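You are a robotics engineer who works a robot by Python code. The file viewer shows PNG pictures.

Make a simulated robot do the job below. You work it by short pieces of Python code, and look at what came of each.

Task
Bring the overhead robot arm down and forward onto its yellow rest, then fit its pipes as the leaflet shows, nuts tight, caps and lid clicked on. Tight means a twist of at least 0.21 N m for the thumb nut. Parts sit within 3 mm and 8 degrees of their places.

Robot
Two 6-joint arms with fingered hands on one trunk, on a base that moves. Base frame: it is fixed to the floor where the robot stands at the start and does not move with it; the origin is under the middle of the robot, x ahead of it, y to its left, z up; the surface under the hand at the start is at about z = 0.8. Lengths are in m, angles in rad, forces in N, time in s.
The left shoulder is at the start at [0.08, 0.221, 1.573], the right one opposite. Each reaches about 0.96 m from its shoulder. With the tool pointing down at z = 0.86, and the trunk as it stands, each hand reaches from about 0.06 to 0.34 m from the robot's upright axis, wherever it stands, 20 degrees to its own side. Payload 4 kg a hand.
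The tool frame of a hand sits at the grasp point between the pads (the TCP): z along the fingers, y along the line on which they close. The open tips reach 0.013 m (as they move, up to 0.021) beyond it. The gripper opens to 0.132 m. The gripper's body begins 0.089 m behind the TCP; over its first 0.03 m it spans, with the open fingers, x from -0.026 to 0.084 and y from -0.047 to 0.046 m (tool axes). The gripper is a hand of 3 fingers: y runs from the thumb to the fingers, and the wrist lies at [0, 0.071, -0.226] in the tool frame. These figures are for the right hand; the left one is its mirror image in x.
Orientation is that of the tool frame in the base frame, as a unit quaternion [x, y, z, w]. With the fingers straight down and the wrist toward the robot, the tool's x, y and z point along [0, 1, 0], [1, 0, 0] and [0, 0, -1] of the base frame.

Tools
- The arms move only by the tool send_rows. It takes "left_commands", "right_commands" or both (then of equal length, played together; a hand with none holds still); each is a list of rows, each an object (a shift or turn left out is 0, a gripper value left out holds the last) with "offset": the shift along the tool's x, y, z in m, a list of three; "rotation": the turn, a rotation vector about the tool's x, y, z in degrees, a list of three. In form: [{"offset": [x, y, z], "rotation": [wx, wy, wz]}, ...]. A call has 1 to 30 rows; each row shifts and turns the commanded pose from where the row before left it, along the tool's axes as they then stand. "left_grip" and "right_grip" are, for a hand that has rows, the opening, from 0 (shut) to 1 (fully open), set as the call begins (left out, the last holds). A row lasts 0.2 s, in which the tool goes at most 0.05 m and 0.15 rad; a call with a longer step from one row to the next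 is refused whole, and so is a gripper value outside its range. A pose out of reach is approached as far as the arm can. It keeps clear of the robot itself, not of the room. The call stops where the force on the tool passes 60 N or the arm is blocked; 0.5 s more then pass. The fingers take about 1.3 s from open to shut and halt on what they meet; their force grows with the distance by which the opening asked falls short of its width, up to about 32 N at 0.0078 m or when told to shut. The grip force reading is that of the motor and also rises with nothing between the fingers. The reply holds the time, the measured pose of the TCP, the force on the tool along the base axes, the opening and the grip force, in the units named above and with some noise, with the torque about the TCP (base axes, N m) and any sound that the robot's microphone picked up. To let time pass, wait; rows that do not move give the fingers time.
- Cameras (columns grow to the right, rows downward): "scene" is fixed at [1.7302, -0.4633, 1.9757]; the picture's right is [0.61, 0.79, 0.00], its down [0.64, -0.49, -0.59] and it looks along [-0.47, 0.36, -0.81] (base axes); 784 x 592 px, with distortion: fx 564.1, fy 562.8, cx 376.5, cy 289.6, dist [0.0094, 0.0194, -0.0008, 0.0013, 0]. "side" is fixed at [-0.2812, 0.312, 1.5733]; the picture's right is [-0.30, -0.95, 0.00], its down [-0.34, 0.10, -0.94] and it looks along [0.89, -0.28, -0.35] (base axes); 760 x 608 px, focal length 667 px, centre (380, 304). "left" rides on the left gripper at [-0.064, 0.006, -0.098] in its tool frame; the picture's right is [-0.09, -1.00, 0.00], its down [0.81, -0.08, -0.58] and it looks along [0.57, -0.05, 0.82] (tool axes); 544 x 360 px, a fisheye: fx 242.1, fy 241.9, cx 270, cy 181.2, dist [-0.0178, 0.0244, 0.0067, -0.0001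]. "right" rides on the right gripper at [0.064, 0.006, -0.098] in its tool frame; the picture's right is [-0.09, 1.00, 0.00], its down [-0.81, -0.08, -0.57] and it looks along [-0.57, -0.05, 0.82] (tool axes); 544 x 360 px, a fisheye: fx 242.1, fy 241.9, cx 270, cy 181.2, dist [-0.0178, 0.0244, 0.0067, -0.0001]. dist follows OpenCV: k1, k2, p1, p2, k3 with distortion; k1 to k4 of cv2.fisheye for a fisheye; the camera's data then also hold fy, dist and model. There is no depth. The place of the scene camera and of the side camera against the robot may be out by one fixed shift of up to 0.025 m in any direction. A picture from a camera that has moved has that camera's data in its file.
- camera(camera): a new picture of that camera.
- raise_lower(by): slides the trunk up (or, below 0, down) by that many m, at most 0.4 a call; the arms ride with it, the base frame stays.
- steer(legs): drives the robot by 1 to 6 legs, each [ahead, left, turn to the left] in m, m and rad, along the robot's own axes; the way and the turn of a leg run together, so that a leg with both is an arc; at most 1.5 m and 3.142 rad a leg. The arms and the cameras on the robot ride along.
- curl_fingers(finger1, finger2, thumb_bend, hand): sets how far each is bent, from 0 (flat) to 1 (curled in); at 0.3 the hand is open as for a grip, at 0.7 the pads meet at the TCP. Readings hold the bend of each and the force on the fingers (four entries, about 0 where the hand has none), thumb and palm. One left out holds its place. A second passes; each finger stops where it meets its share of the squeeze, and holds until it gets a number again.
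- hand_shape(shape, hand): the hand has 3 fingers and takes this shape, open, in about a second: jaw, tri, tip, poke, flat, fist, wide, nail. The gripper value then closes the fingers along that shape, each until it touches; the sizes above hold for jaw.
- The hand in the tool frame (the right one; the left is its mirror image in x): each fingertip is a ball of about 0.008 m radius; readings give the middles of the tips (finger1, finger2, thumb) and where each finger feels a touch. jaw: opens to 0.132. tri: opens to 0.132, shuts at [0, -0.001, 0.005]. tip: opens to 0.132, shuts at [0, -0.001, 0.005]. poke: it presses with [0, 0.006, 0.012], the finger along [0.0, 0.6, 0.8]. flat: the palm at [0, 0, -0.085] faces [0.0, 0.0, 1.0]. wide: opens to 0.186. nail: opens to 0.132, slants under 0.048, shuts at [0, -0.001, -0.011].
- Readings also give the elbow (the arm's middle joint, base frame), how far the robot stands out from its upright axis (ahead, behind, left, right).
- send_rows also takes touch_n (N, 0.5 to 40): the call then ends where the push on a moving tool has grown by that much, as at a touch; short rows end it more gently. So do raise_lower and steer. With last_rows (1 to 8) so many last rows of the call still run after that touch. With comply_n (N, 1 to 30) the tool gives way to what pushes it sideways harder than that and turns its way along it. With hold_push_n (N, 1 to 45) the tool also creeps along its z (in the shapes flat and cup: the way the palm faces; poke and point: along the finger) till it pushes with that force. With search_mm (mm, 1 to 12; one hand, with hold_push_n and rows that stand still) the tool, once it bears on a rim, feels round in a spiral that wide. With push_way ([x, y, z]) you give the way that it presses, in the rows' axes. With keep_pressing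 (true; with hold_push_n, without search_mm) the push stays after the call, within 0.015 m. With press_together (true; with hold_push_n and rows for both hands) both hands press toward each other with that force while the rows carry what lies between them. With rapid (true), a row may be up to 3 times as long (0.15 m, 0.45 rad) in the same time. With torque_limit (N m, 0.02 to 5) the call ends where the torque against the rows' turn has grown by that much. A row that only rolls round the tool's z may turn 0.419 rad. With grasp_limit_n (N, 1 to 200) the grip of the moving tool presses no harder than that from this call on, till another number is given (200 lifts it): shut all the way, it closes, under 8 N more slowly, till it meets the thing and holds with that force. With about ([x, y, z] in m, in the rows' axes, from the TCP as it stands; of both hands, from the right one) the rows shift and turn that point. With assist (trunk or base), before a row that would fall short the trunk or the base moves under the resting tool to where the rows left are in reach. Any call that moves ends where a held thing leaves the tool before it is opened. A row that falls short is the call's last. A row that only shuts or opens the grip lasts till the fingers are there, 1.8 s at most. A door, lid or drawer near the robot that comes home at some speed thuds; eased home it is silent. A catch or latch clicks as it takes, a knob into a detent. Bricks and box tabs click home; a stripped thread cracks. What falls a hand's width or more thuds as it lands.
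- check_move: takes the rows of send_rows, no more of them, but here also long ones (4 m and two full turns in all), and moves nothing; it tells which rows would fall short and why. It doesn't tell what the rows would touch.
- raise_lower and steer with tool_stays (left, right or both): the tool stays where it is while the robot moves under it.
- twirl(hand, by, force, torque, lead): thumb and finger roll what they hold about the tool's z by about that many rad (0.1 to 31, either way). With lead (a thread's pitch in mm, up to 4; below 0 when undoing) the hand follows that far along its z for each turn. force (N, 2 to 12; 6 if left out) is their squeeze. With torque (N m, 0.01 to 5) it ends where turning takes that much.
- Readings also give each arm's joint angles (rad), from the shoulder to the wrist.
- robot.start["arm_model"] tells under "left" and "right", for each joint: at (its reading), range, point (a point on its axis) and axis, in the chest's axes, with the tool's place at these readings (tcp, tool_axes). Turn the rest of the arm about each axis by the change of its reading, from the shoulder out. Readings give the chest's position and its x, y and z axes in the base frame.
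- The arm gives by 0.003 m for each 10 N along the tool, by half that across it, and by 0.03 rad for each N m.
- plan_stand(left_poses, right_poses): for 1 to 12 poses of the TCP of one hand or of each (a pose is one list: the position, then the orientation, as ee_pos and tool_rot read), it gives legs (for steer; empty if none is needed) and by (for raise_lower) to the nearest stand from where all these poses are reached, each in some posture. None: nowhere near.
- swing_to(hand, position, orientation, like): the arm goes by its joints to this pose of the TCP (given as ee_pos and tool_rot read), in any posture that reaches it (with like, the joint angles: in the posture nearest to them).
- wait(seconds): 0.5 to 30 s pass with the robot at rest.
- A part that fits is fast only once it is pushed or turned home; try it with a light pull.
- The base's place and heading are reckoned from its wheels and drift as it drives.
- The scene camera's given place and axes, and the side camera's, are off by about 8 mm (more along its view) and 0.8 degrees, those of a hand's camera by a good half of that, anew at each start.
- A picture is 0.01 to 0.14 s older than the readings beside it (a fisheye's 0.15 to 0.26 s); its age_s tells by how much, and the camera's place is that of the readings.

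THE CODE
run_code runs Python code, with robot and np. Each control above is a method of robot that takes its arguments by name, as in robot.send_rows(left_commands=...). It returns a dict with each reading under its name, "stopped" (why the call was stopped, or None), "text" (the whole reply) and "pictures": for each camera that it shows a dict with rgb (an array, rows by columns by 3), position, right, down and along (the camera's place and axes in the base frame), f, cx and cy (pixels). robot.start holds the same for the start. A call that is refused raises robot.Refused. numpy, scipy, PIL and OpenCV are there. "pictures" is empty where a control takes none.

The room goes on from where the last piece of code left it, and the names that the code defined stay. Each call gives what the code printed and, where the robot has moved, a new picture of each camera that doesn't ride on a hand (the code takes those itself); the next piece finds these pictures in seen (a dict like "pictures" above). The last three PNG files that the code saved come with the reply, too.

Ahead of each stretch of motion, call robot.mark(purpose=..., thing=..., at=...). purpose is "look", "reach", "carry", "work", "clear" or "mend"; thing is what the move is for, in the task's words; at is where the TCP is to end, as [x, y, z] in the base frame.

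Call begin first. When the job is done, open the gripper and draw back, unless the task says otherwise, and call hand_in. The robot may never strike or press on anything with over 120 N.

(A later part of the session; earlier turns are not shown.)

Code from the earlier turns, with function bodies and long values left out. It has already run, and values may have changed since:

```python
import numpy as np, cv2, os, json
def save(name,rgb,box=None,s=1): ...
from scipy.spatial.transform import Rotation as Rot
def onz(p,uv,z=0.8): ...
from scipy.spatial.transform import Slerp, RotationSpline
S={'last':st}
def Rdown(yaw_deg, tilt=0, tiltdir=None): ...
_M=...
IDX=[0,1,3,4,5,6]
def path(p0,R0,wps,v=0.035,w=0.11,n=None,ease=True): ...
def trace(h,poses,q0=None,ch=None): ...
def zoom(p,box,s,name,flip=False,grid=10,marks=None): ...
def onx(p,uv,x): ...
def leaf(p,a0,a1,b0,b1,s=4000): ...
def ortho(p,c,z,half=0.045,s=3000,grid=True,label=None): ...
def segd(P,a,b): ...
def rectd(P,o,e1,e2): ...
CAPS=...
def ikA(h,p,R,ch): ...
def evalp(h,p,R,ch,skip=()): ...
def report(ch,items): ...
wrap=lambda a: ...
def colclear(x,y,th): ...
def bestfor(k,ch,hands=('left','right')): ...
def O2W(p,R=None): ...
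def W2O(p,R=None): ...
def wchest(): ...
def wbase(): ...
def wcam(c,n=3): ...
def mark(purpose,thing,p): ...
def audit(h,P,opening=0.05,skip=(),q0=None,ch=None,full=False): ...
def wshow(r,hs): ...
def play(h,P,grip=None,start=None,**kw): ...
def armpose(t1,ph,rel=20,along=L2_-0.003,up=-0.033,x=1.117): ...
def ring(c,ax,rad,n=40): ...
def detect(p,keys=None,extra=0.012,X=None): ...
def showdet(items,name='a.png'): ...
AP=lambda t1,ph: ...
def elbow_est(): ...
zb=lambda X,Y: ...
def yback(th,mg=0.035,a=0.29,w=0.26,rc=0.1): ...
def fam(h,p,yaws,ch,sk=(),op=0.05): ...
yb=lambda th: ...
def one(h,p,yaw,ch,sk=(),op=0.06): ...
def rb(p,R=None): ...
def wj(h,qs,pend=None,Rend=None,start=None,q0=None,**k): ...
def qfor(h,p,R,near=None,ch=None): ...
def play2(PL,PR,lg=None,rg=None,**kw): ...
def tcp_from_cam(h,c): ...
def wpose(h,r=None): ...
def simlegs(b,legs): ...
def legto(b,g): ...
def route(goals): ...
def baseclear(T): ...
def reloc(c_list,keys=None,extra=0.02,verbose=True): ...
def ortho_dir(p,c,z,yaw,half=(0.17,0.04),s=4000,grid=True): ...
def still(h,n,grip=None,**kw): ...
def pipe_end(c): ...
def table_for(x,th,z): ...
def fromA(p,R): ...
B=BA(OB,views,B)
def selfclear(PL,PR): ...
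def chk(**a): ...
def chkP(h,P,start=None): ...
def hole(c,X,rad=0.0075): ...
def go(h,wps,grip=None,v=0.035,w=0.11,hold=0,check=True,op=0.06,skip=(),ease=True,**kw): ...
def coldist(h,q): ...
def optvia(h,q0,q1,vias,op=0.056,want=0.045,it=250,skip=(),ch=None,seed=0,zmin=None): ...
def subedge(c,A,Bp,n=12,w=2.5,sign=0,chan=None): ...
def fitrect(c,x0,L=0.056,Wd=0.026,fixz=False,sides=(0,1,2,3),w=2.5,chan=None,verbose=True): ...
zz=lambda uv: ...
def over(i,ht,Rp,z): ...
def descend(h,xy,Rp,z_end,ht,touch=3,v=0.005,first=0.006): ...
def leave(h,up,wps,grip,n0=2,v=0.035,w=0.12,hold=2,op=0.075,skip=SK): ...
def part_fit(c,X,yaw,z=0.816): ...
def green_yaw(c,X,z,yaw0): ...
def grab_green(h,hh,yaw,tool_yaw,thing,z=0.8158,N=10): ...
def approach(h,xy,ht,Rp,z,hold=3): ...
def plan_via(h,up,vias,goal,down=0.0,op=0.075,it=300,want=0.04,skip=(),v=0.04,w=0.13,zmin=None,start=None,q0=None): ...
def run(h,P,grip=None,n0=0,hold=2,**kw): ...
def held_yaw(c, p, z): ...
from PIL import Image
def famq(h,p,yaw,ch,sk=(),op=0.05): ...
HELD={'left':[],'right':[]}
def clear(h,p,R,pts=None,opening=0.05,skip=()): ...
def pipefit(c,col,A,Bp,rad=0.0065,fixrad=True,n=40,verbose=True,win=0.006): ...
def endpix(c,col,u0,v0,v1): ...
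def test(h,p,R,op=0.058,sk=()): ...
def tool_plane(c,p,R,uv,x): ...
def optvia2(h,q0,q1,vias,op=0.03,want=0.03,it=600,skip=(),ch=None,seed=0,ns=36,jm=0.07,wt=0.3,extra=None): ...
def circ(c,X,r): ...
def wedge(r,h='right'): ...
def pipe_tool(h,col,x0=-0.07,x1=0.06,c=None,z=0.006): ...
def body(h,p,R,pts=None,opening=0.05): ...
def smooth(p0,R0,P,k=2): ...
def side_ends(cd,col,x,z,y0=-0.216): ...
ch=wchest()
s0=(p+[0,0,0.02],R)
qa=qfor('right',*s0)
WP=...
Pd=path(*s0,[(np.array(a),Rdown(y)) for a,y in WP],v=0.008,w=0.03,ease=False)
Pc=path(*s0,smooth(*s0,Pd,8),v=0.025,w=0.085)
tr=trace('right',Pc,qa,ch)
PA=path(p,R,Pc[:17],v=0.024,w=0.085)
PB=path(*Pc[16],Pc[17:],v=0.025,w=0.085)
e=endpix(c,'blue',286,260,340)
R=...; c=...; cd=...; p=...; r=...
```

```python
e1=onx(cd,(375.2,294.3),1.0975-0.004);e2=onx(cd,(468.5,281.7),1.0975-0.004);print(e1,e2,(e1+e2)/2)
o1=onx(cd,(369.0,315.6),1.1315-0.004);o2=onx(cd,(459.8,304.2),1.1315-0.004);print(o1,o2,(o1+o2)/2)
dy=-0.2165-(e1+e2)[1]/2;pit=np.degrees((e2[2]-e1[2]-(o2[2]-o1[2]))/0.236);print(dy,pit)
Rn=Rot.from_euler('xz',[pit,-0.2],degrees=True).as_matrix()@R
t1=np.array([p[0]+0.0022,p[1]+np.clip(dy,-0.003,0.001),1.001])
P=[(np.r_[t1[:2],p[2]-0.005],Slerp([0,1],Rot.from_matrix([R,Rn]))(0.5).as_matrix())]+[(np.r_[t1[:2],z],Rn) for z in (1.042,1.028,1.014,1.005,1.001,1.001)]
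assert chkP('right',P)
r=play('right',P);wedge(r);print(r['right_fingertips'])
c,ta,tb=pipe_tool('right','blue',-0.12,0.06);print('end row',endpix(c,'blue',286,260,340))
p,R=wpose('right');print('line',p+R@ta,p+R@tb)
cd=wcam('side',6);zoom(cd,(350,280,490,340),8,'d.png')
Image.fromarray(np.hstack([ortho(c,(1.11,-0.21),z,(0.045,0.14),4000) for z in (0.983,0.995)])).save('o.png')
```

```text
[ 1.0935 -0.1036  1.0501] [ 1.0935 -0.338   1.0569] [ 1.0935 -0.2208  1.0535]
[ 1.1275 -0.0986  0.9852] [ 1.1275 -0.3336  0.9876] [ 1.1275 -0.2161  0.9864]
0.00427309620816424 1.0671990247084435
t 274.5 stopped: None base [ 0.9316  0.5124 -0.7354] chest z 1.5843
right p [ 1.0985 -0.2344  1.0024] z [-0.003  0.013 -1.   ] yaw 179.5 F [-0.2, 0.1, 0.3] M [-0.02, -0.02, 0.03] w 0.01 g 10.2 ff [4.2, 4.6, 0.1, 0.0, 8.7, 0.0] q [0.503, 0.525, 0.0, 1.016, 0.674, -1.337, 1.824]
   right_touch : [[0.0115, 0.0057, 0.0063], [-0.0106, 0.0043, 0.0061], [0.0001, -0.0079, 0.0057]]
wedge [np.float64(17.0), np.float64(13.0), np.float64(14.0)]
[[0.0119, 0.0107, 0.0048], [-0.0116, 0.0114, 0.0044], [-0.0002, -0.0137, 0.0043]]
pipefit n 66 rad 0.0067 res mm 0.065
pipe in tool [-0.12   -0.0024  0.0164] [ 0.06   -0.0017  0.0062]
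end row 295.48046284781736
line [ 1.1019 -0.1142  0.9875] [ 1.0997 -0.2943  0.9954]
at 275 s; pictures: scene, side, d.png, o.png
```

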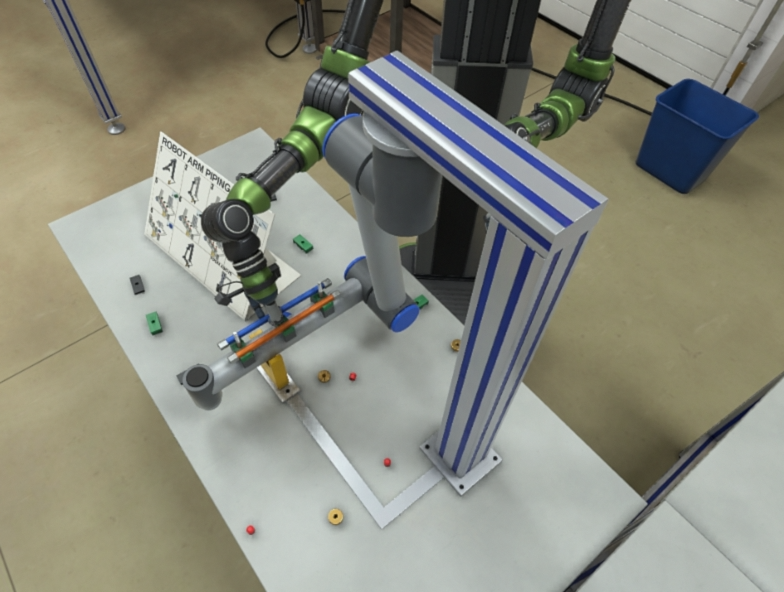

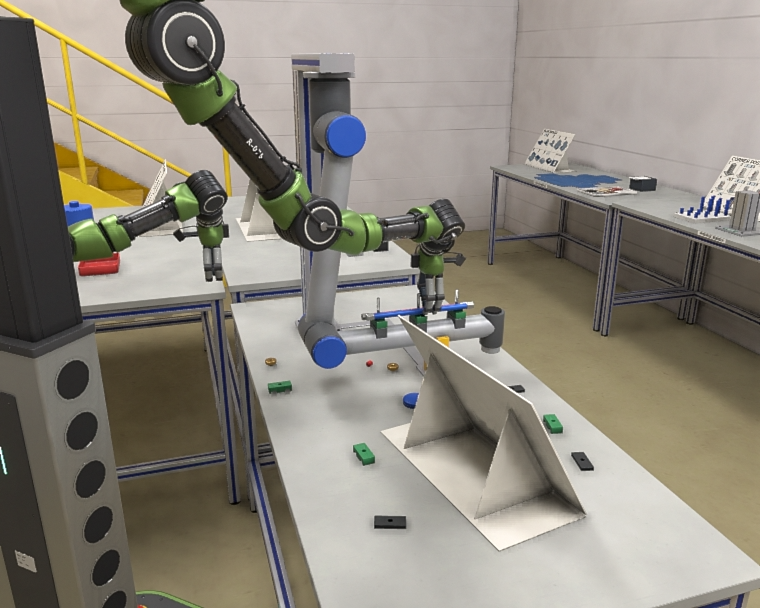

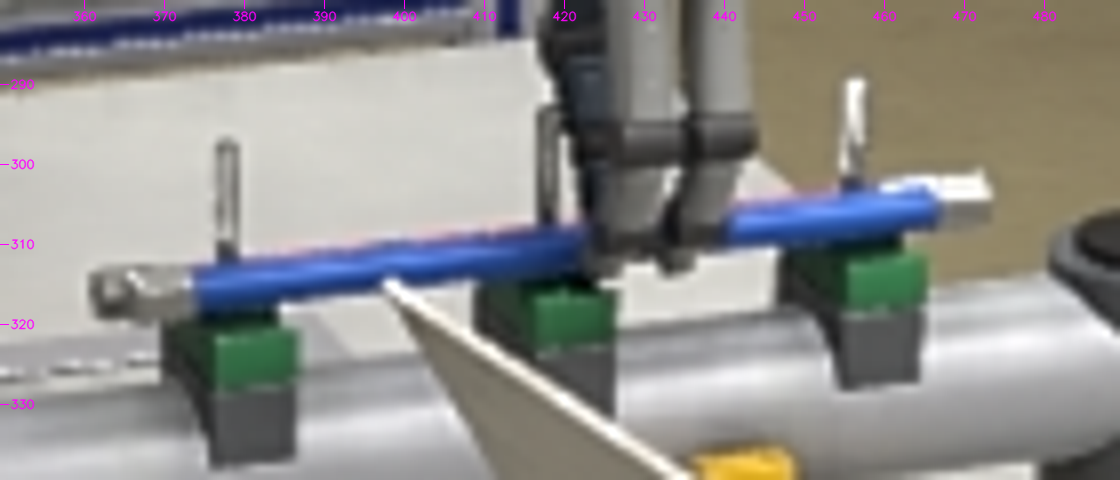

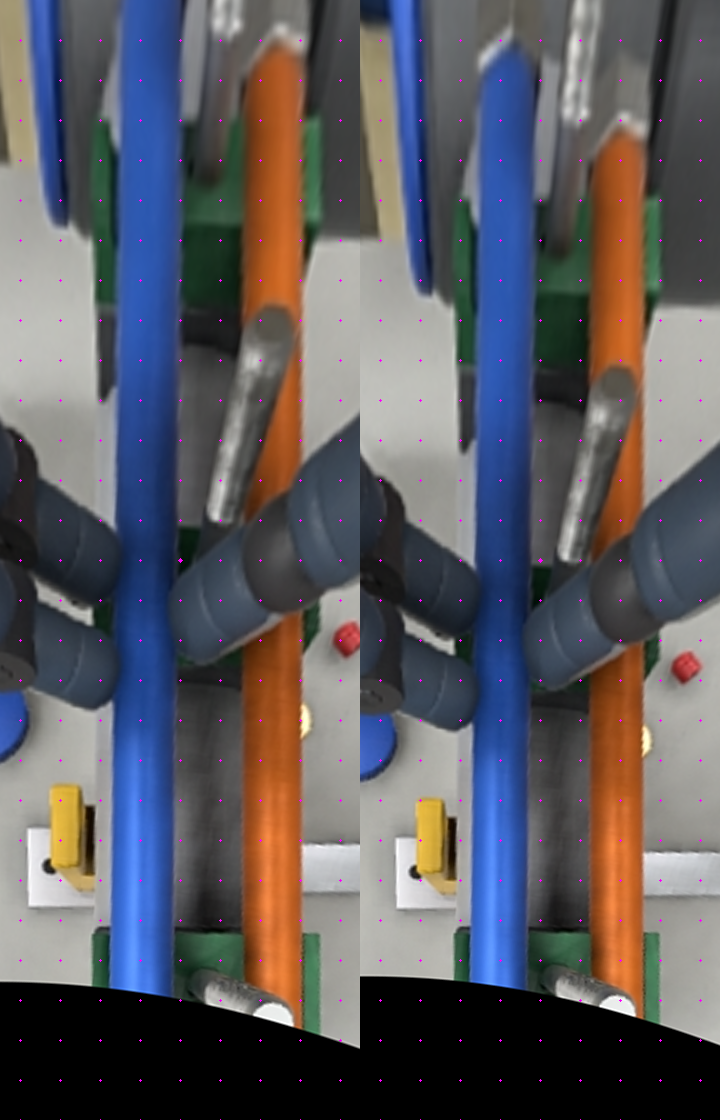

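```python
e1=onx(cd,(373.6,315.6),1.0985-0.004);e2=onx(cd,(466.8,305.4),1.0985-0.004);print(e1,e2,(e1+e2)/2)
Rn=Rot.from_euler('z',0.5,degrees=True).as_matrix()@R
P=[(p+[0,0.0015,-0.001],Rn)]+[(p+[0,0.0015,-z],Rn) for z in (0.003,0.005,0.007,0.009)]
r=play('right',P,touch_n=2.5);wedge(r)
c=wcam('right',2);print('end row',endpix(c,'blue',286,260,340))
cd=wcam('side',6);zoom(cd,(350,280,490,340),8,'d.png')
Image.fromarray(np.hstack([ortho(c,(1.11,-0.21),z,(0.045,0.14),4000) for z in (0.983,0.991)])).save('o.png')
```

```text
[ 1.0945 -0.0999  0.9975] [ 1.0945 -0.337   0.9959] [ 1.0945 -0.2185  0.9967]
t 276.0 stopped: stopped in row 5 (right hand): the force on the tool changed by as much as was asked; the commanded pose now lies on the row's line, as far along as the tool got base [ 0.9316  0.5124 -0.7354] chest z 1.5836
right p [ 1.0975 -0.2351  0.9967] z [-0.003  0.014 -1.   ] yaw -180.0 F [-0.1, 0.5, 0.5] M [-0.01, 0.05, -0.01] w 0.01 g 9.2 ff [4.3, 5.4, 0.0, 0.0, 8.9, 0.0] q [0.504, 0.531, 0.0, 0.997, 0.679, -1.333, 1.808]
   right_touch : [[0.0127, 0.0065, 0.0058], [-0.0114, 0.0056, 0.006], [-0.0001, -0.0082, 0.0056]]
   stopped in row 5 (right hand) : the force on the tool changed by as much as was asked; the commanded pose now lies on the row's line, as far along as the tool got
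wedge [np.float64(13.0), np.float64(15.0), np.float64(13.0)]
end row 295.4862953702995
at 276 s; pictures: scene, side, d.png, o.png
```

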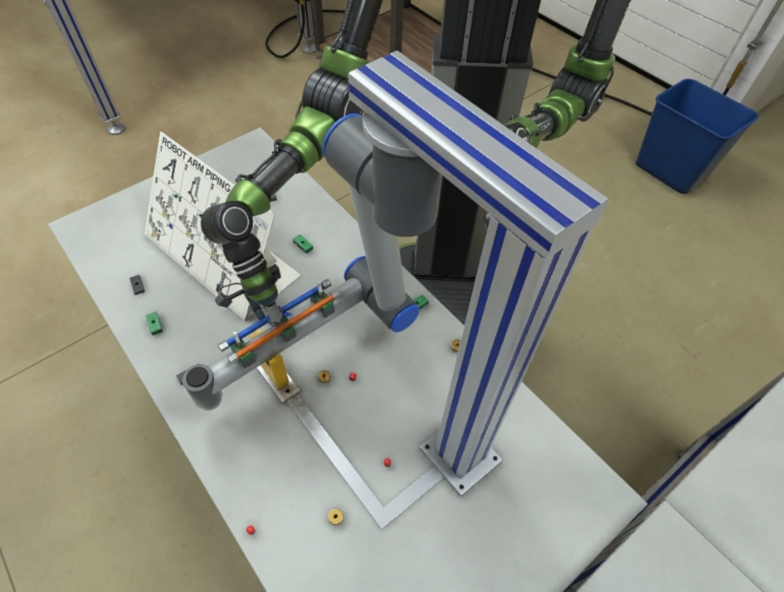

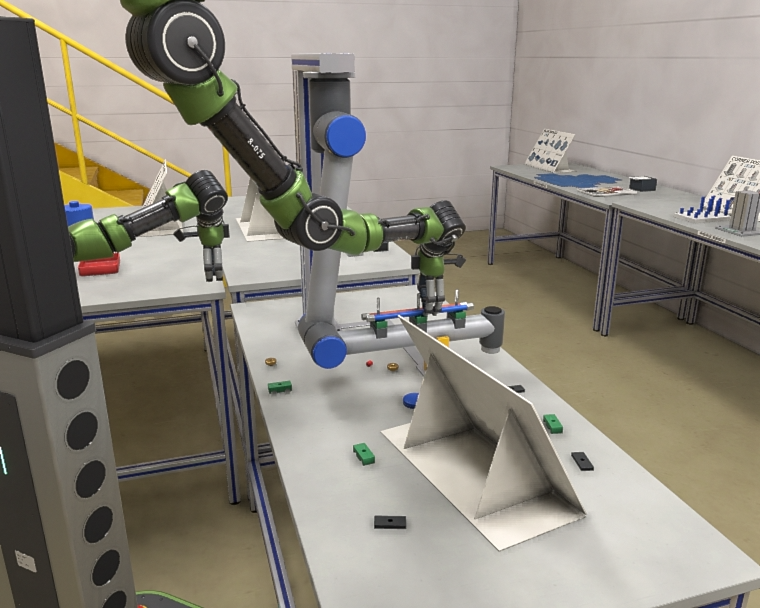

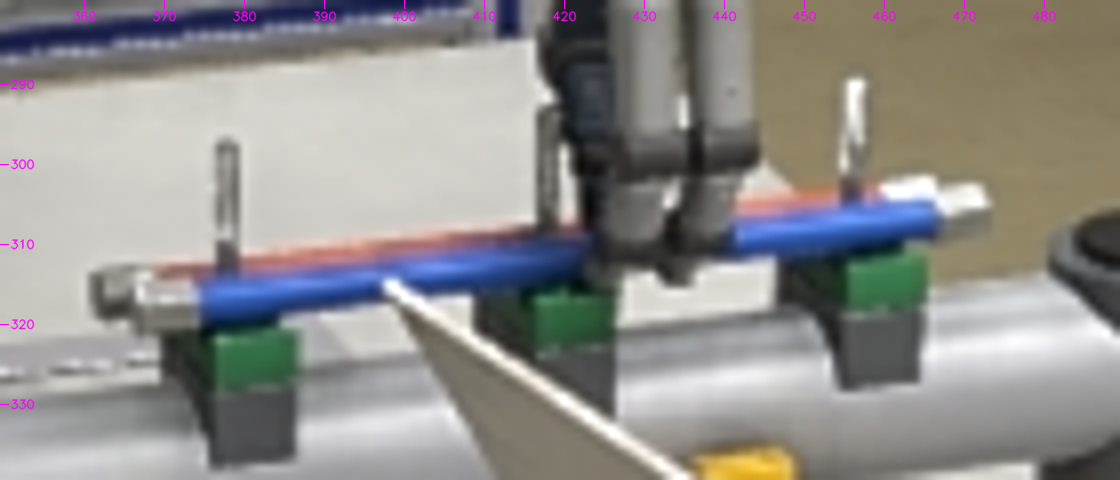

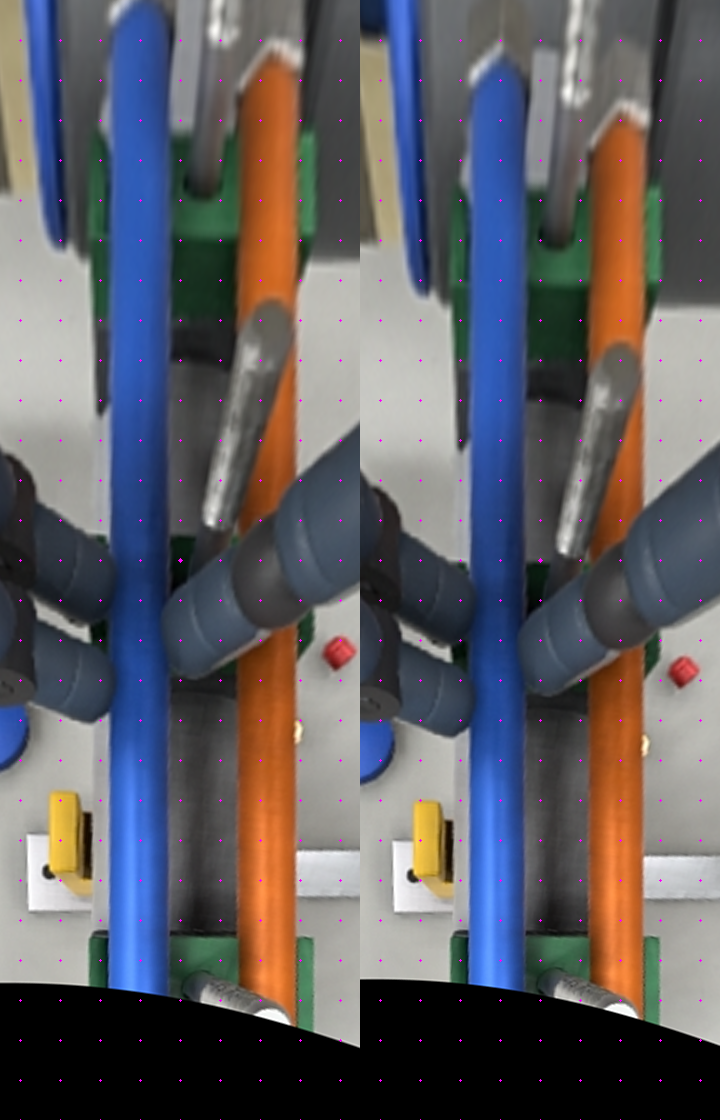

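```python
p,R=wpose('right')
r=play('right',[(p+[0,0.001,0.0008],R),(p+[0,0.0023,0.0008],R),(p+[0,0.0023,0.0005],R)])
cd=wcam('side',8);side_ends(cd,'blue',1.0985,0.9915)
zoom(cd,(350,280,490,340),8,'d0.png')
```

```text
t 276.7 stopped: None base [ 0.9316  0.5124 -0.7354] chest z 1.5837
right p [ 1.0968 -0.2319  0.9983] z [-0.003  0.014 -1.   ] yaw 180.0 F [0.8, 0.9, -0.2] M [-0.04, 0.02, 0.01] w 0.01 g 9.6 ff [4.3, 4.7, 0.0, 0.0, 8.8, 0.0] q [0.503, 0.522, 0.0, 1.012, 0.677, -1.339, 1.813]
   right_touch : [[0.0117, 0.0049, 0.0059], [-0.0118, 0.0052, 0.0046], [0.0003, -0.0077, 0.0065]]
blue ends [[-0.3335, -0.099], [-0.3335, -0.099], [-0.3335, -0.099]] centre -0.2163 len 0.2345
at 277 s; pictures: scene, side, d0.png
```

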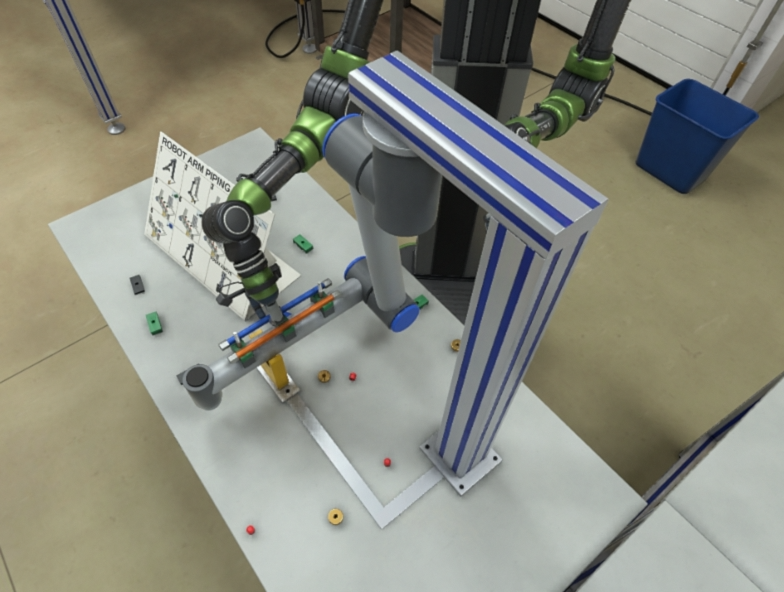

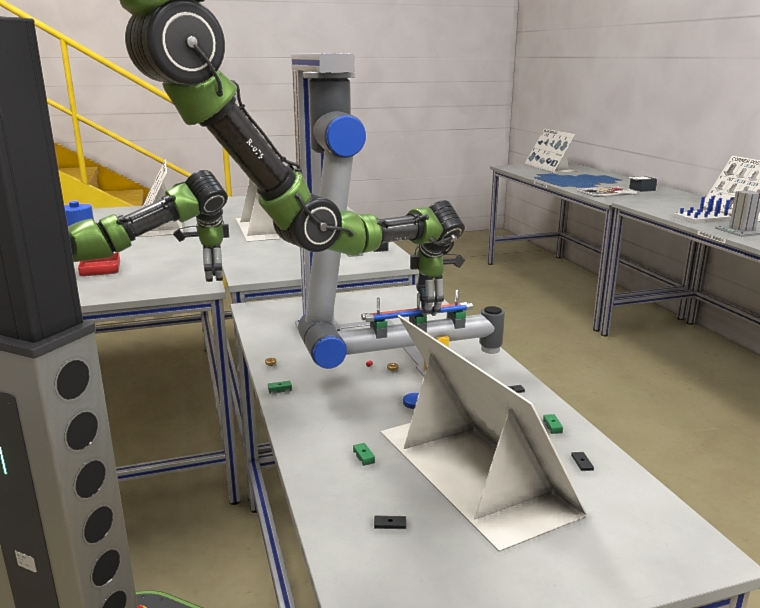

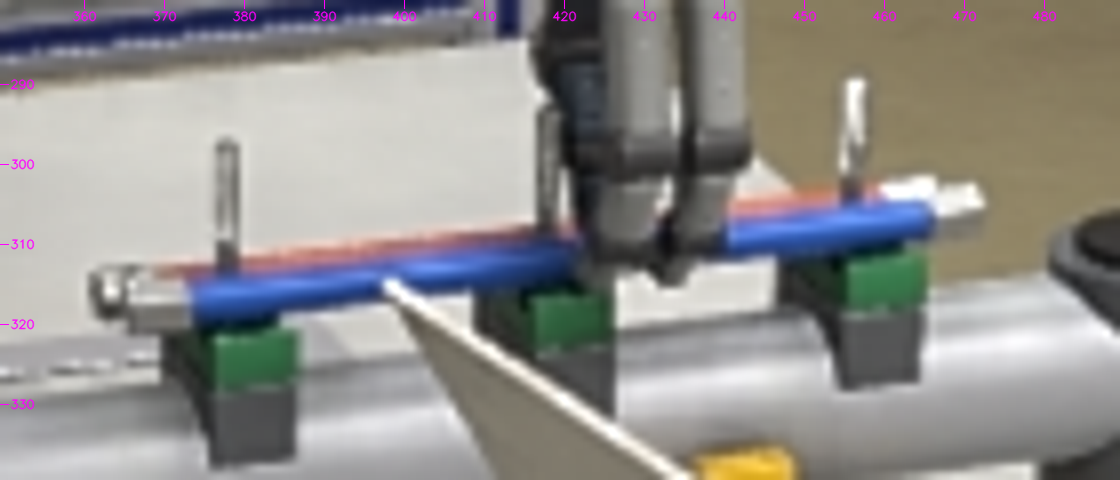

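```python
mark('clear','blue pipe',p+[0,0,0.07])
r=still('right',3,grip=0.14);HELD['right']=[]
c=wcam('right',3);cd=wcam('side',8);side_ends(cd,'blue',1.0985,0.984);zoom(cd,(350,280,490,340),8,'d.png')
Image.fromarray(np.hstack([ortho(c,(1.11,-0.21),z,(0.045,0.14),4000) for z in (0.983,)])).save('o.png');save('r0.png',c['rgb'],s=2)
```

```text
t 278.1 stopped: None base [ 0.9316  0.5124 -0.7354] chest z 1.5842
right p [ 1.0967 -0.2321  0.9981] z [-0.003  0.014 -1.   ] yaw 180.0 F [0.5, -0.7, 0.2] M [-0.02, 0.0, 0.02] w 0.0184 g 0.1 ff [0.0, 0.0, 0.0, 0.0, 0.2, 0.0] q [0.503, 0.522, 0.0, 1.009, 0.677, -1.337, 1.812]
   left_mean force : [0.14, 0.23, 0.17]
   right_mean force : [0.15, 0.06, -0.17]
  tips [[0.0121, 0.0165, 0.0054], [-0.0119, 0.0167, 0.0051], [0.0001, -0.0182, 0.0044]]
blue ends [[-0.3332, -0.1], [-0.3335, -0.0998], [-0.3332, -0.1]] centre -0.2166 len 0.2334
at 278 s; pictures: scene, side, d.png, o.png, r0.png
```

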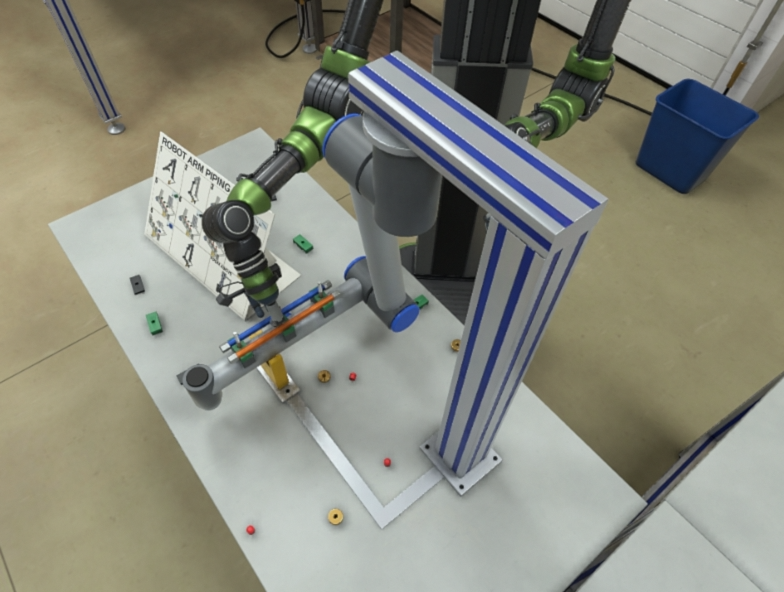

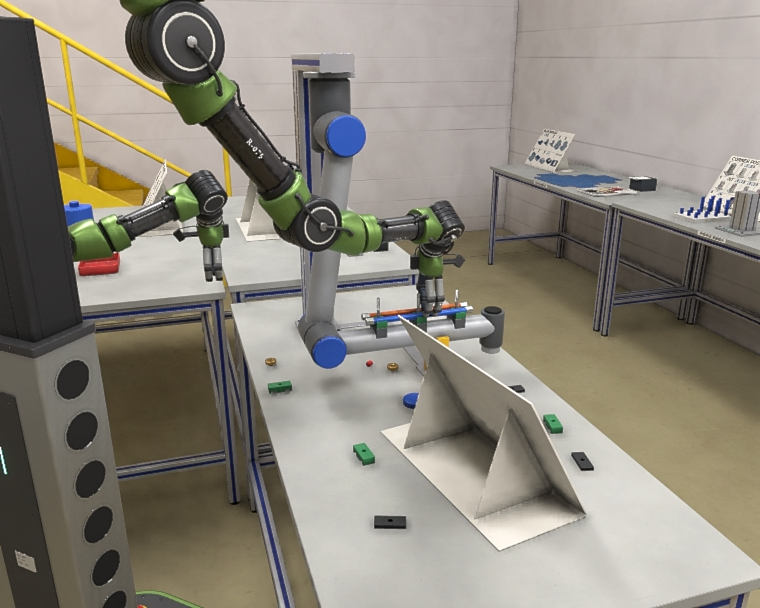

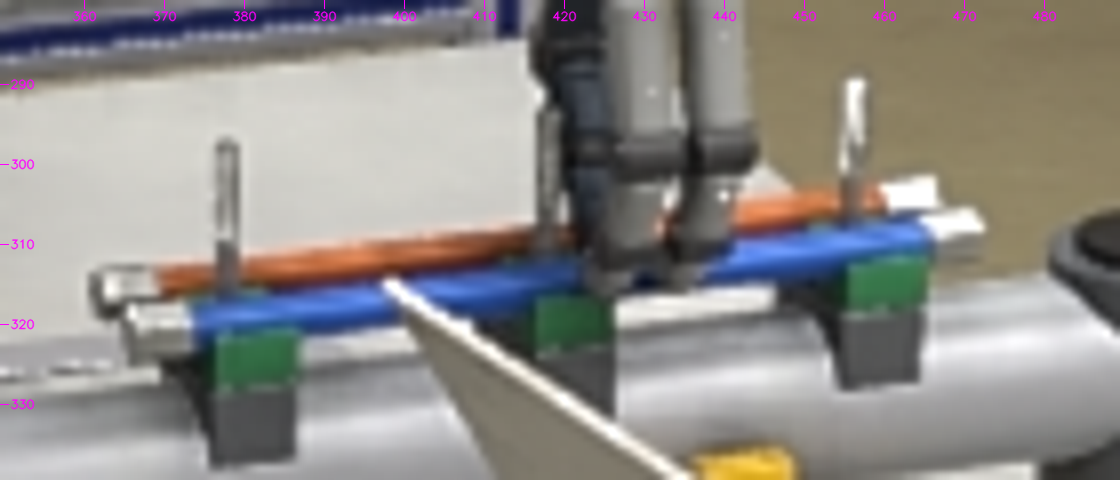

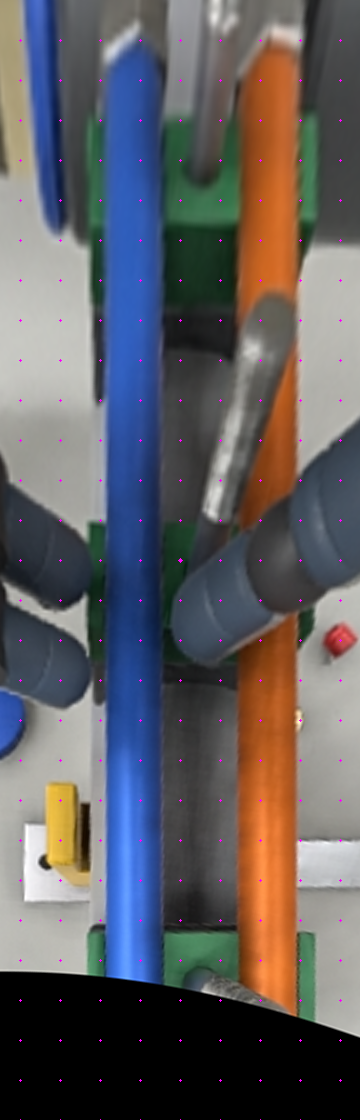

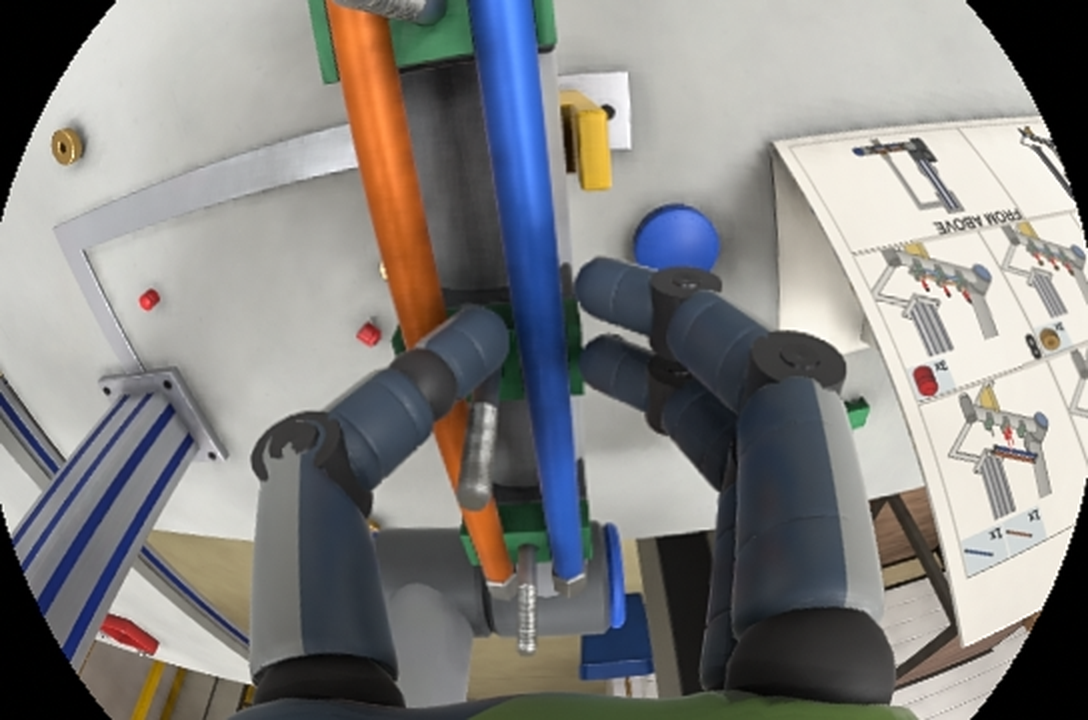

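```python
CAPS['blue']=((1.0985,-0.353,0.984),(1.0985,-0.079,0.984),0.007)
SK=('s1','s2','s3','fore','c1','c2','c3','orange','blue')
def cpath(h,WP,v=0.036,w=0.11,k=8,start=None):
    s=start or wpose(h)
    Pd=path(*s,[(np.array(a,float),Rdown(y) if np.isscalar(y) else y) for a,y in WP],v=0.008,w=0.03,ease=False)
    return path(*s,smooth(*s,Pd,k),v=v,w=w)
def aud(h,P,op,skip=(),q0=None,ch=None):
    ch=ch or wchest();tr=trace(h,P,q0,ch);rg=_M[h][5]
    cl=[clear(h,p_,R_,t[2],op,skip) for (p_,R_),t in zip(P,tr)]
    print(h,len(P),'clear',[int(c[0]*1000) for c in cl],min(cl),'ikerr',round(max(t[1] for t in tr),4),'jm',round(min(np.minimum(t[0]-rg[:,0],rg[:,1]-t[0])[IDX].min() for t in tr),2),'col',round(min(coldist(h,t[0]) for t in tr),3),'dq',round(np.abs(np.diff([t[0] for t in tr],axis=0)).max(),2) if len(P)>1 else 0,'qend',tr[-1][0].round(2))
    return tr[-1][0]
p,R=wpose('right')
g5=B['X']['g5']
P=cpath('right',[(p+[0,-0.002,0.025],R),(p+[-0.003,-0.002,0.055],R),((1.05,-0.17,1.075),180),((1.0,-0.04,1.04),182),((0.92,0.012,0.975),184),((0.85,0.008,0.915),185),((g5[0],g5[1],0.878),185)])
aud('right',P,0.019);print(chkP('right',P))
print(test('right',(g5[0],g5[1],0.816),Rdown(185),op=0.075))
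```

```text
right 17 clear [3, 8, 26, 52, 63, 61, 56, 45, 45, 54, 34, 23, 23, 32, 46, 50, 46] (0.003, 'fing-s2') ikerr 0.0 jm 0.32 col 0.118 dq 0.18 qend [ 1.1  -0.15  0.    1.52  0.65 -1.64  1.18]
True
[(0.53, (0.03, 'cam-sup0'), 0.176, [1.09, -0.08, 0.0, 1.26, 0.65, -1.48, 1.07])]
at 278 s; pictures: scene, side
```

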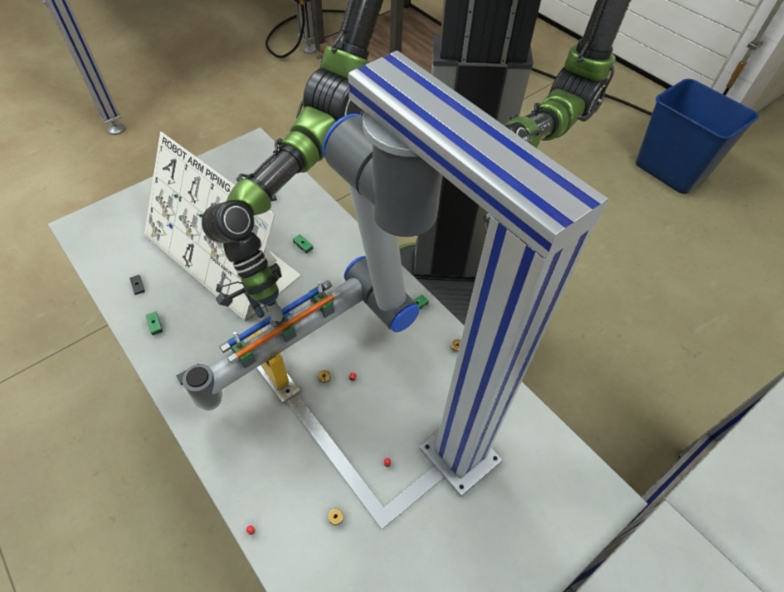

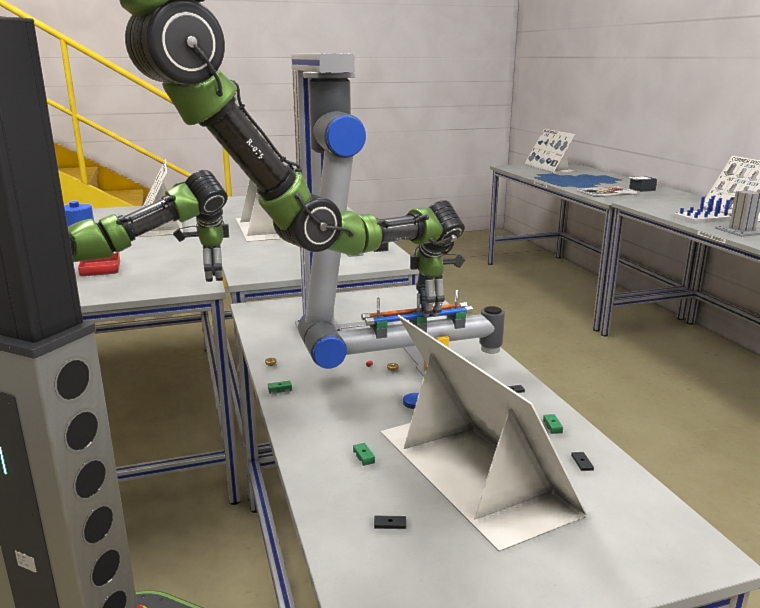

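```python
P0=[(p+[0,-0.001,0.008],R),(p+[0,-0.002,0.026],R),(p+[0,-0.002,0.048],R),(p+[-0.002,-0.002,0.066],R)]
P=P0+cpath('right',[((1.055,-0.17,1.08),180),((1.005,-0.035,1.04),182),((0.925,0.028,0.975),184),((0.85,0.016,0.915),185),((g5[0],g5[1],0.878),185)],start=P0[-1])
aud('right',P,0.019);assert chkP('right',P)
mark('reach','upper green clamp half',[g5[0],g5[1],0.816])
r=run('right',P,hold=2)
c=wcam('right',3);save('r0.png',c['rgb'],s=2)
hh=onz(c,hole(c,np.r_[g5[:2],0.816]),0.816);gy=green_yaw(c,hh,0.816,5);print(hh,gy)
x=fitrect(c,np.r_[hh,np.radians(gy)],fixz=True)
Image.fromarray(ortho_dir(c,hh,0.816,gy,(0.045,0.03),10000)).save('o.png')
```

```text
right 20 clear [3, 4, 7, 21, 23, 44, 65, 58, 62, 54, 51, 57, 55, 43, 37, 38, 43, 52, 52, 46] (0.003, 'fing-s2') ikerr 0.0 jm 0.32 col 0.103 dq 0.17 qend [ 1.1  -0.15  0.    1.52  0.65 -1.64  1.18]
t 283.4 stopped: None base [ 0.9315  0.5124 -0.7354] chest z 1.5835
right p [0.8305 0.0028 0.8764] z [ 0.001 -0.    -1.   ] yaw -174.8 F [0.3, -0.1, 0.4] M [0.03, 0.0, -0.03] w 0.0185 g 0.0 ff [0.1, 0.1, 0.0, 0.1, 0.0, 0.1] q [1.108, -0.148, 0.0, 1.524, 0.649, -1.644, 1.168]
   left_mean force : [0.2, 0.01, -0.02]
   right_mean force : [-0.1, -0.32, -0.04]
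[0.832  0.0033 0.816 ] 5.7416534423828125
rect [0.8319 0.0035 0.816 ] yaw 5.59 med res 0.27 [12, 12, 9, 9]
at 283 s; pictures: scene, side, r0.png, o.png
```

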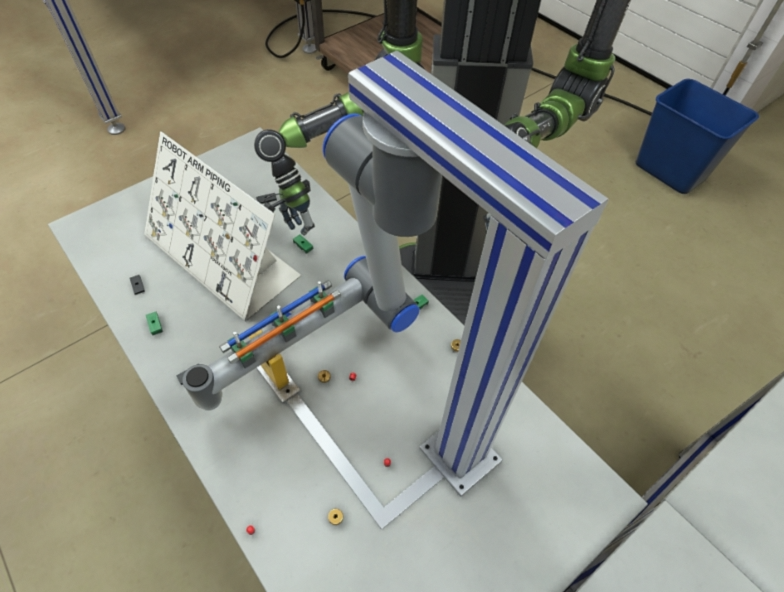

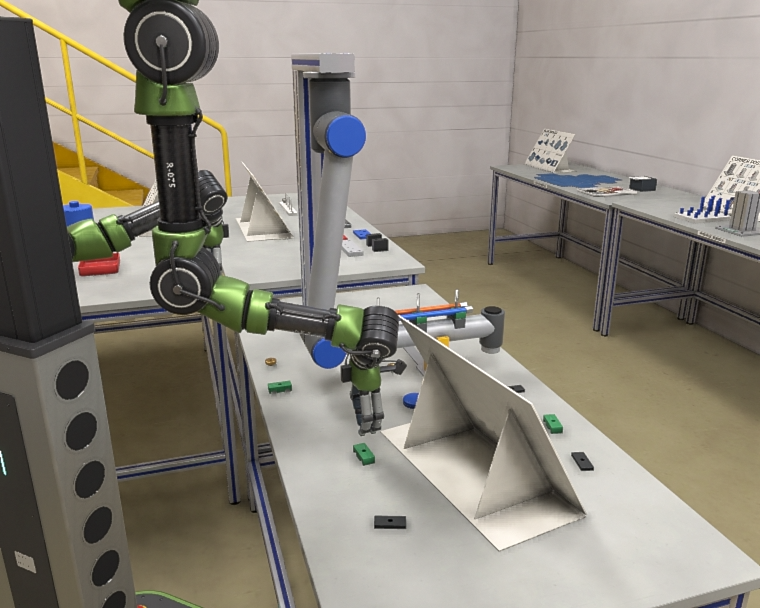

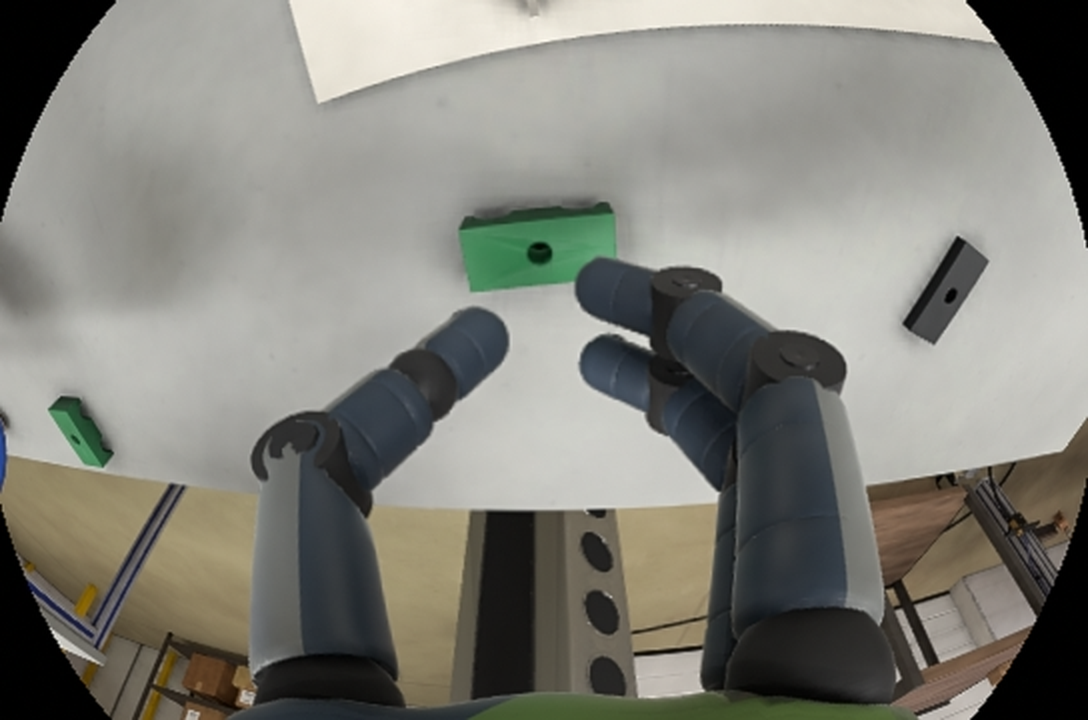

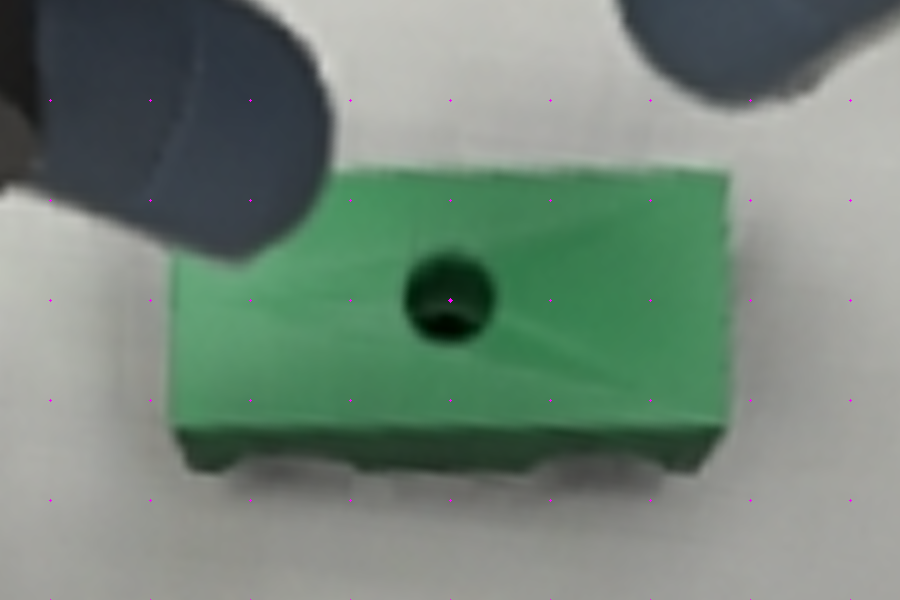

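```python
def grab_green2(h,hh,yaw,tool_yaw,thing,op=0.57,z=0.8158,N=10):
    tg=np.array([hh[0],hh[1],z]);Rg=Rdown(tool_yaw);mark('reach',thing,tg)
    r=go(h,[(tg+[0,0,0.025],Rg),(tg,Rg)],v=0.015,hold=1,op=op*0.132,grip=op)
    r=still(h,1,grip=0,grasp_limit_n=N)
    c=wcam(h,3);p,R=wpose(h);x=onz(c,hole(c,np.r_[p[:2],0.816]),0.816);ht=R.T@(x-p)
    ty=np.degrees(np.arctan2(R[1,1],R[0,1]));dy=(green_yaw(c,x,0.816,yaw)-ty+45)%90-45
    print('hole in tool',ht,'yaw in tool',round(dy,2));return c,ht,dy
c,ht,dy=grab_green2('right',hh,5.6,185.6,'upper green clamp half')
save('r0.png',c['rgb'],s=2);S['hole_px']=hole(c,wpose('right')[0]+wpose('right')[1]@ht);print(S['hole_px'])
```

```text
right rows 7 ikerr 0.0001 jointmargin 0.39 max dq 0.06 clear (0.03, 'cam-sup0', 5) qend [ 1.09 -0.07  0.    1.25  0.65 -1.48  1.06]
t 285.0 stopped: None base [ 0.9316  0.5124 -0.7354] chest z 1.5835
right p [0.8302 0.0024 0.8145] z [-0.001 -0.002 -1.   ] yaw -174.4 F [0.5, -0.5, -0.4] M [-0.01, -0.02, 0.0] w 0.0746 g 0.1 ff [0.0, 0.1, 0.0, 0.0, 0.1, 0.0] q [1.105, -0.079, 0.0, 1.26, 0.648, -1.494, 1.049]
t 286.7 stopped: None base [ 0.9316  0.5124 -0.7354] chest z 1.5835
right p [0.8305 0.0026 0.8146] z [-0.001 -0.002 -1.   ] yaw -174.4 F [-0.5, -0.7, 0.0] M [0.0, 0.01, 0.02] w 0.0518 g 9.8 ff [4.4, 4.4, 0.1, 0.0, 8.8, 0.1] q [1.103, -0.079, 0.0, 1.262, 0.648, -1.494, 1.049]
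   left_mean force : [0.02, 0.05, -0.07]
   right_mean force : [0.1, 0.03, 0.26]
   right_touch : [[0.011, 0.028, 0.0056], [-0.012, 0.0278, 0.0049], [0.0001, -0.0278, 0.0039]]
  tips [[0.0123, 0.0341, 0.0052], [-0.0114, 0.0342, 0.0044], [0.0005, -0.0338, 0.0041]]
hole in tool [-0.0018 -0.0003 -0.0015] yaw in tool -0.01
[271.8338 174.4029]
at 287 s; pictures: scene, side, r0.png
```

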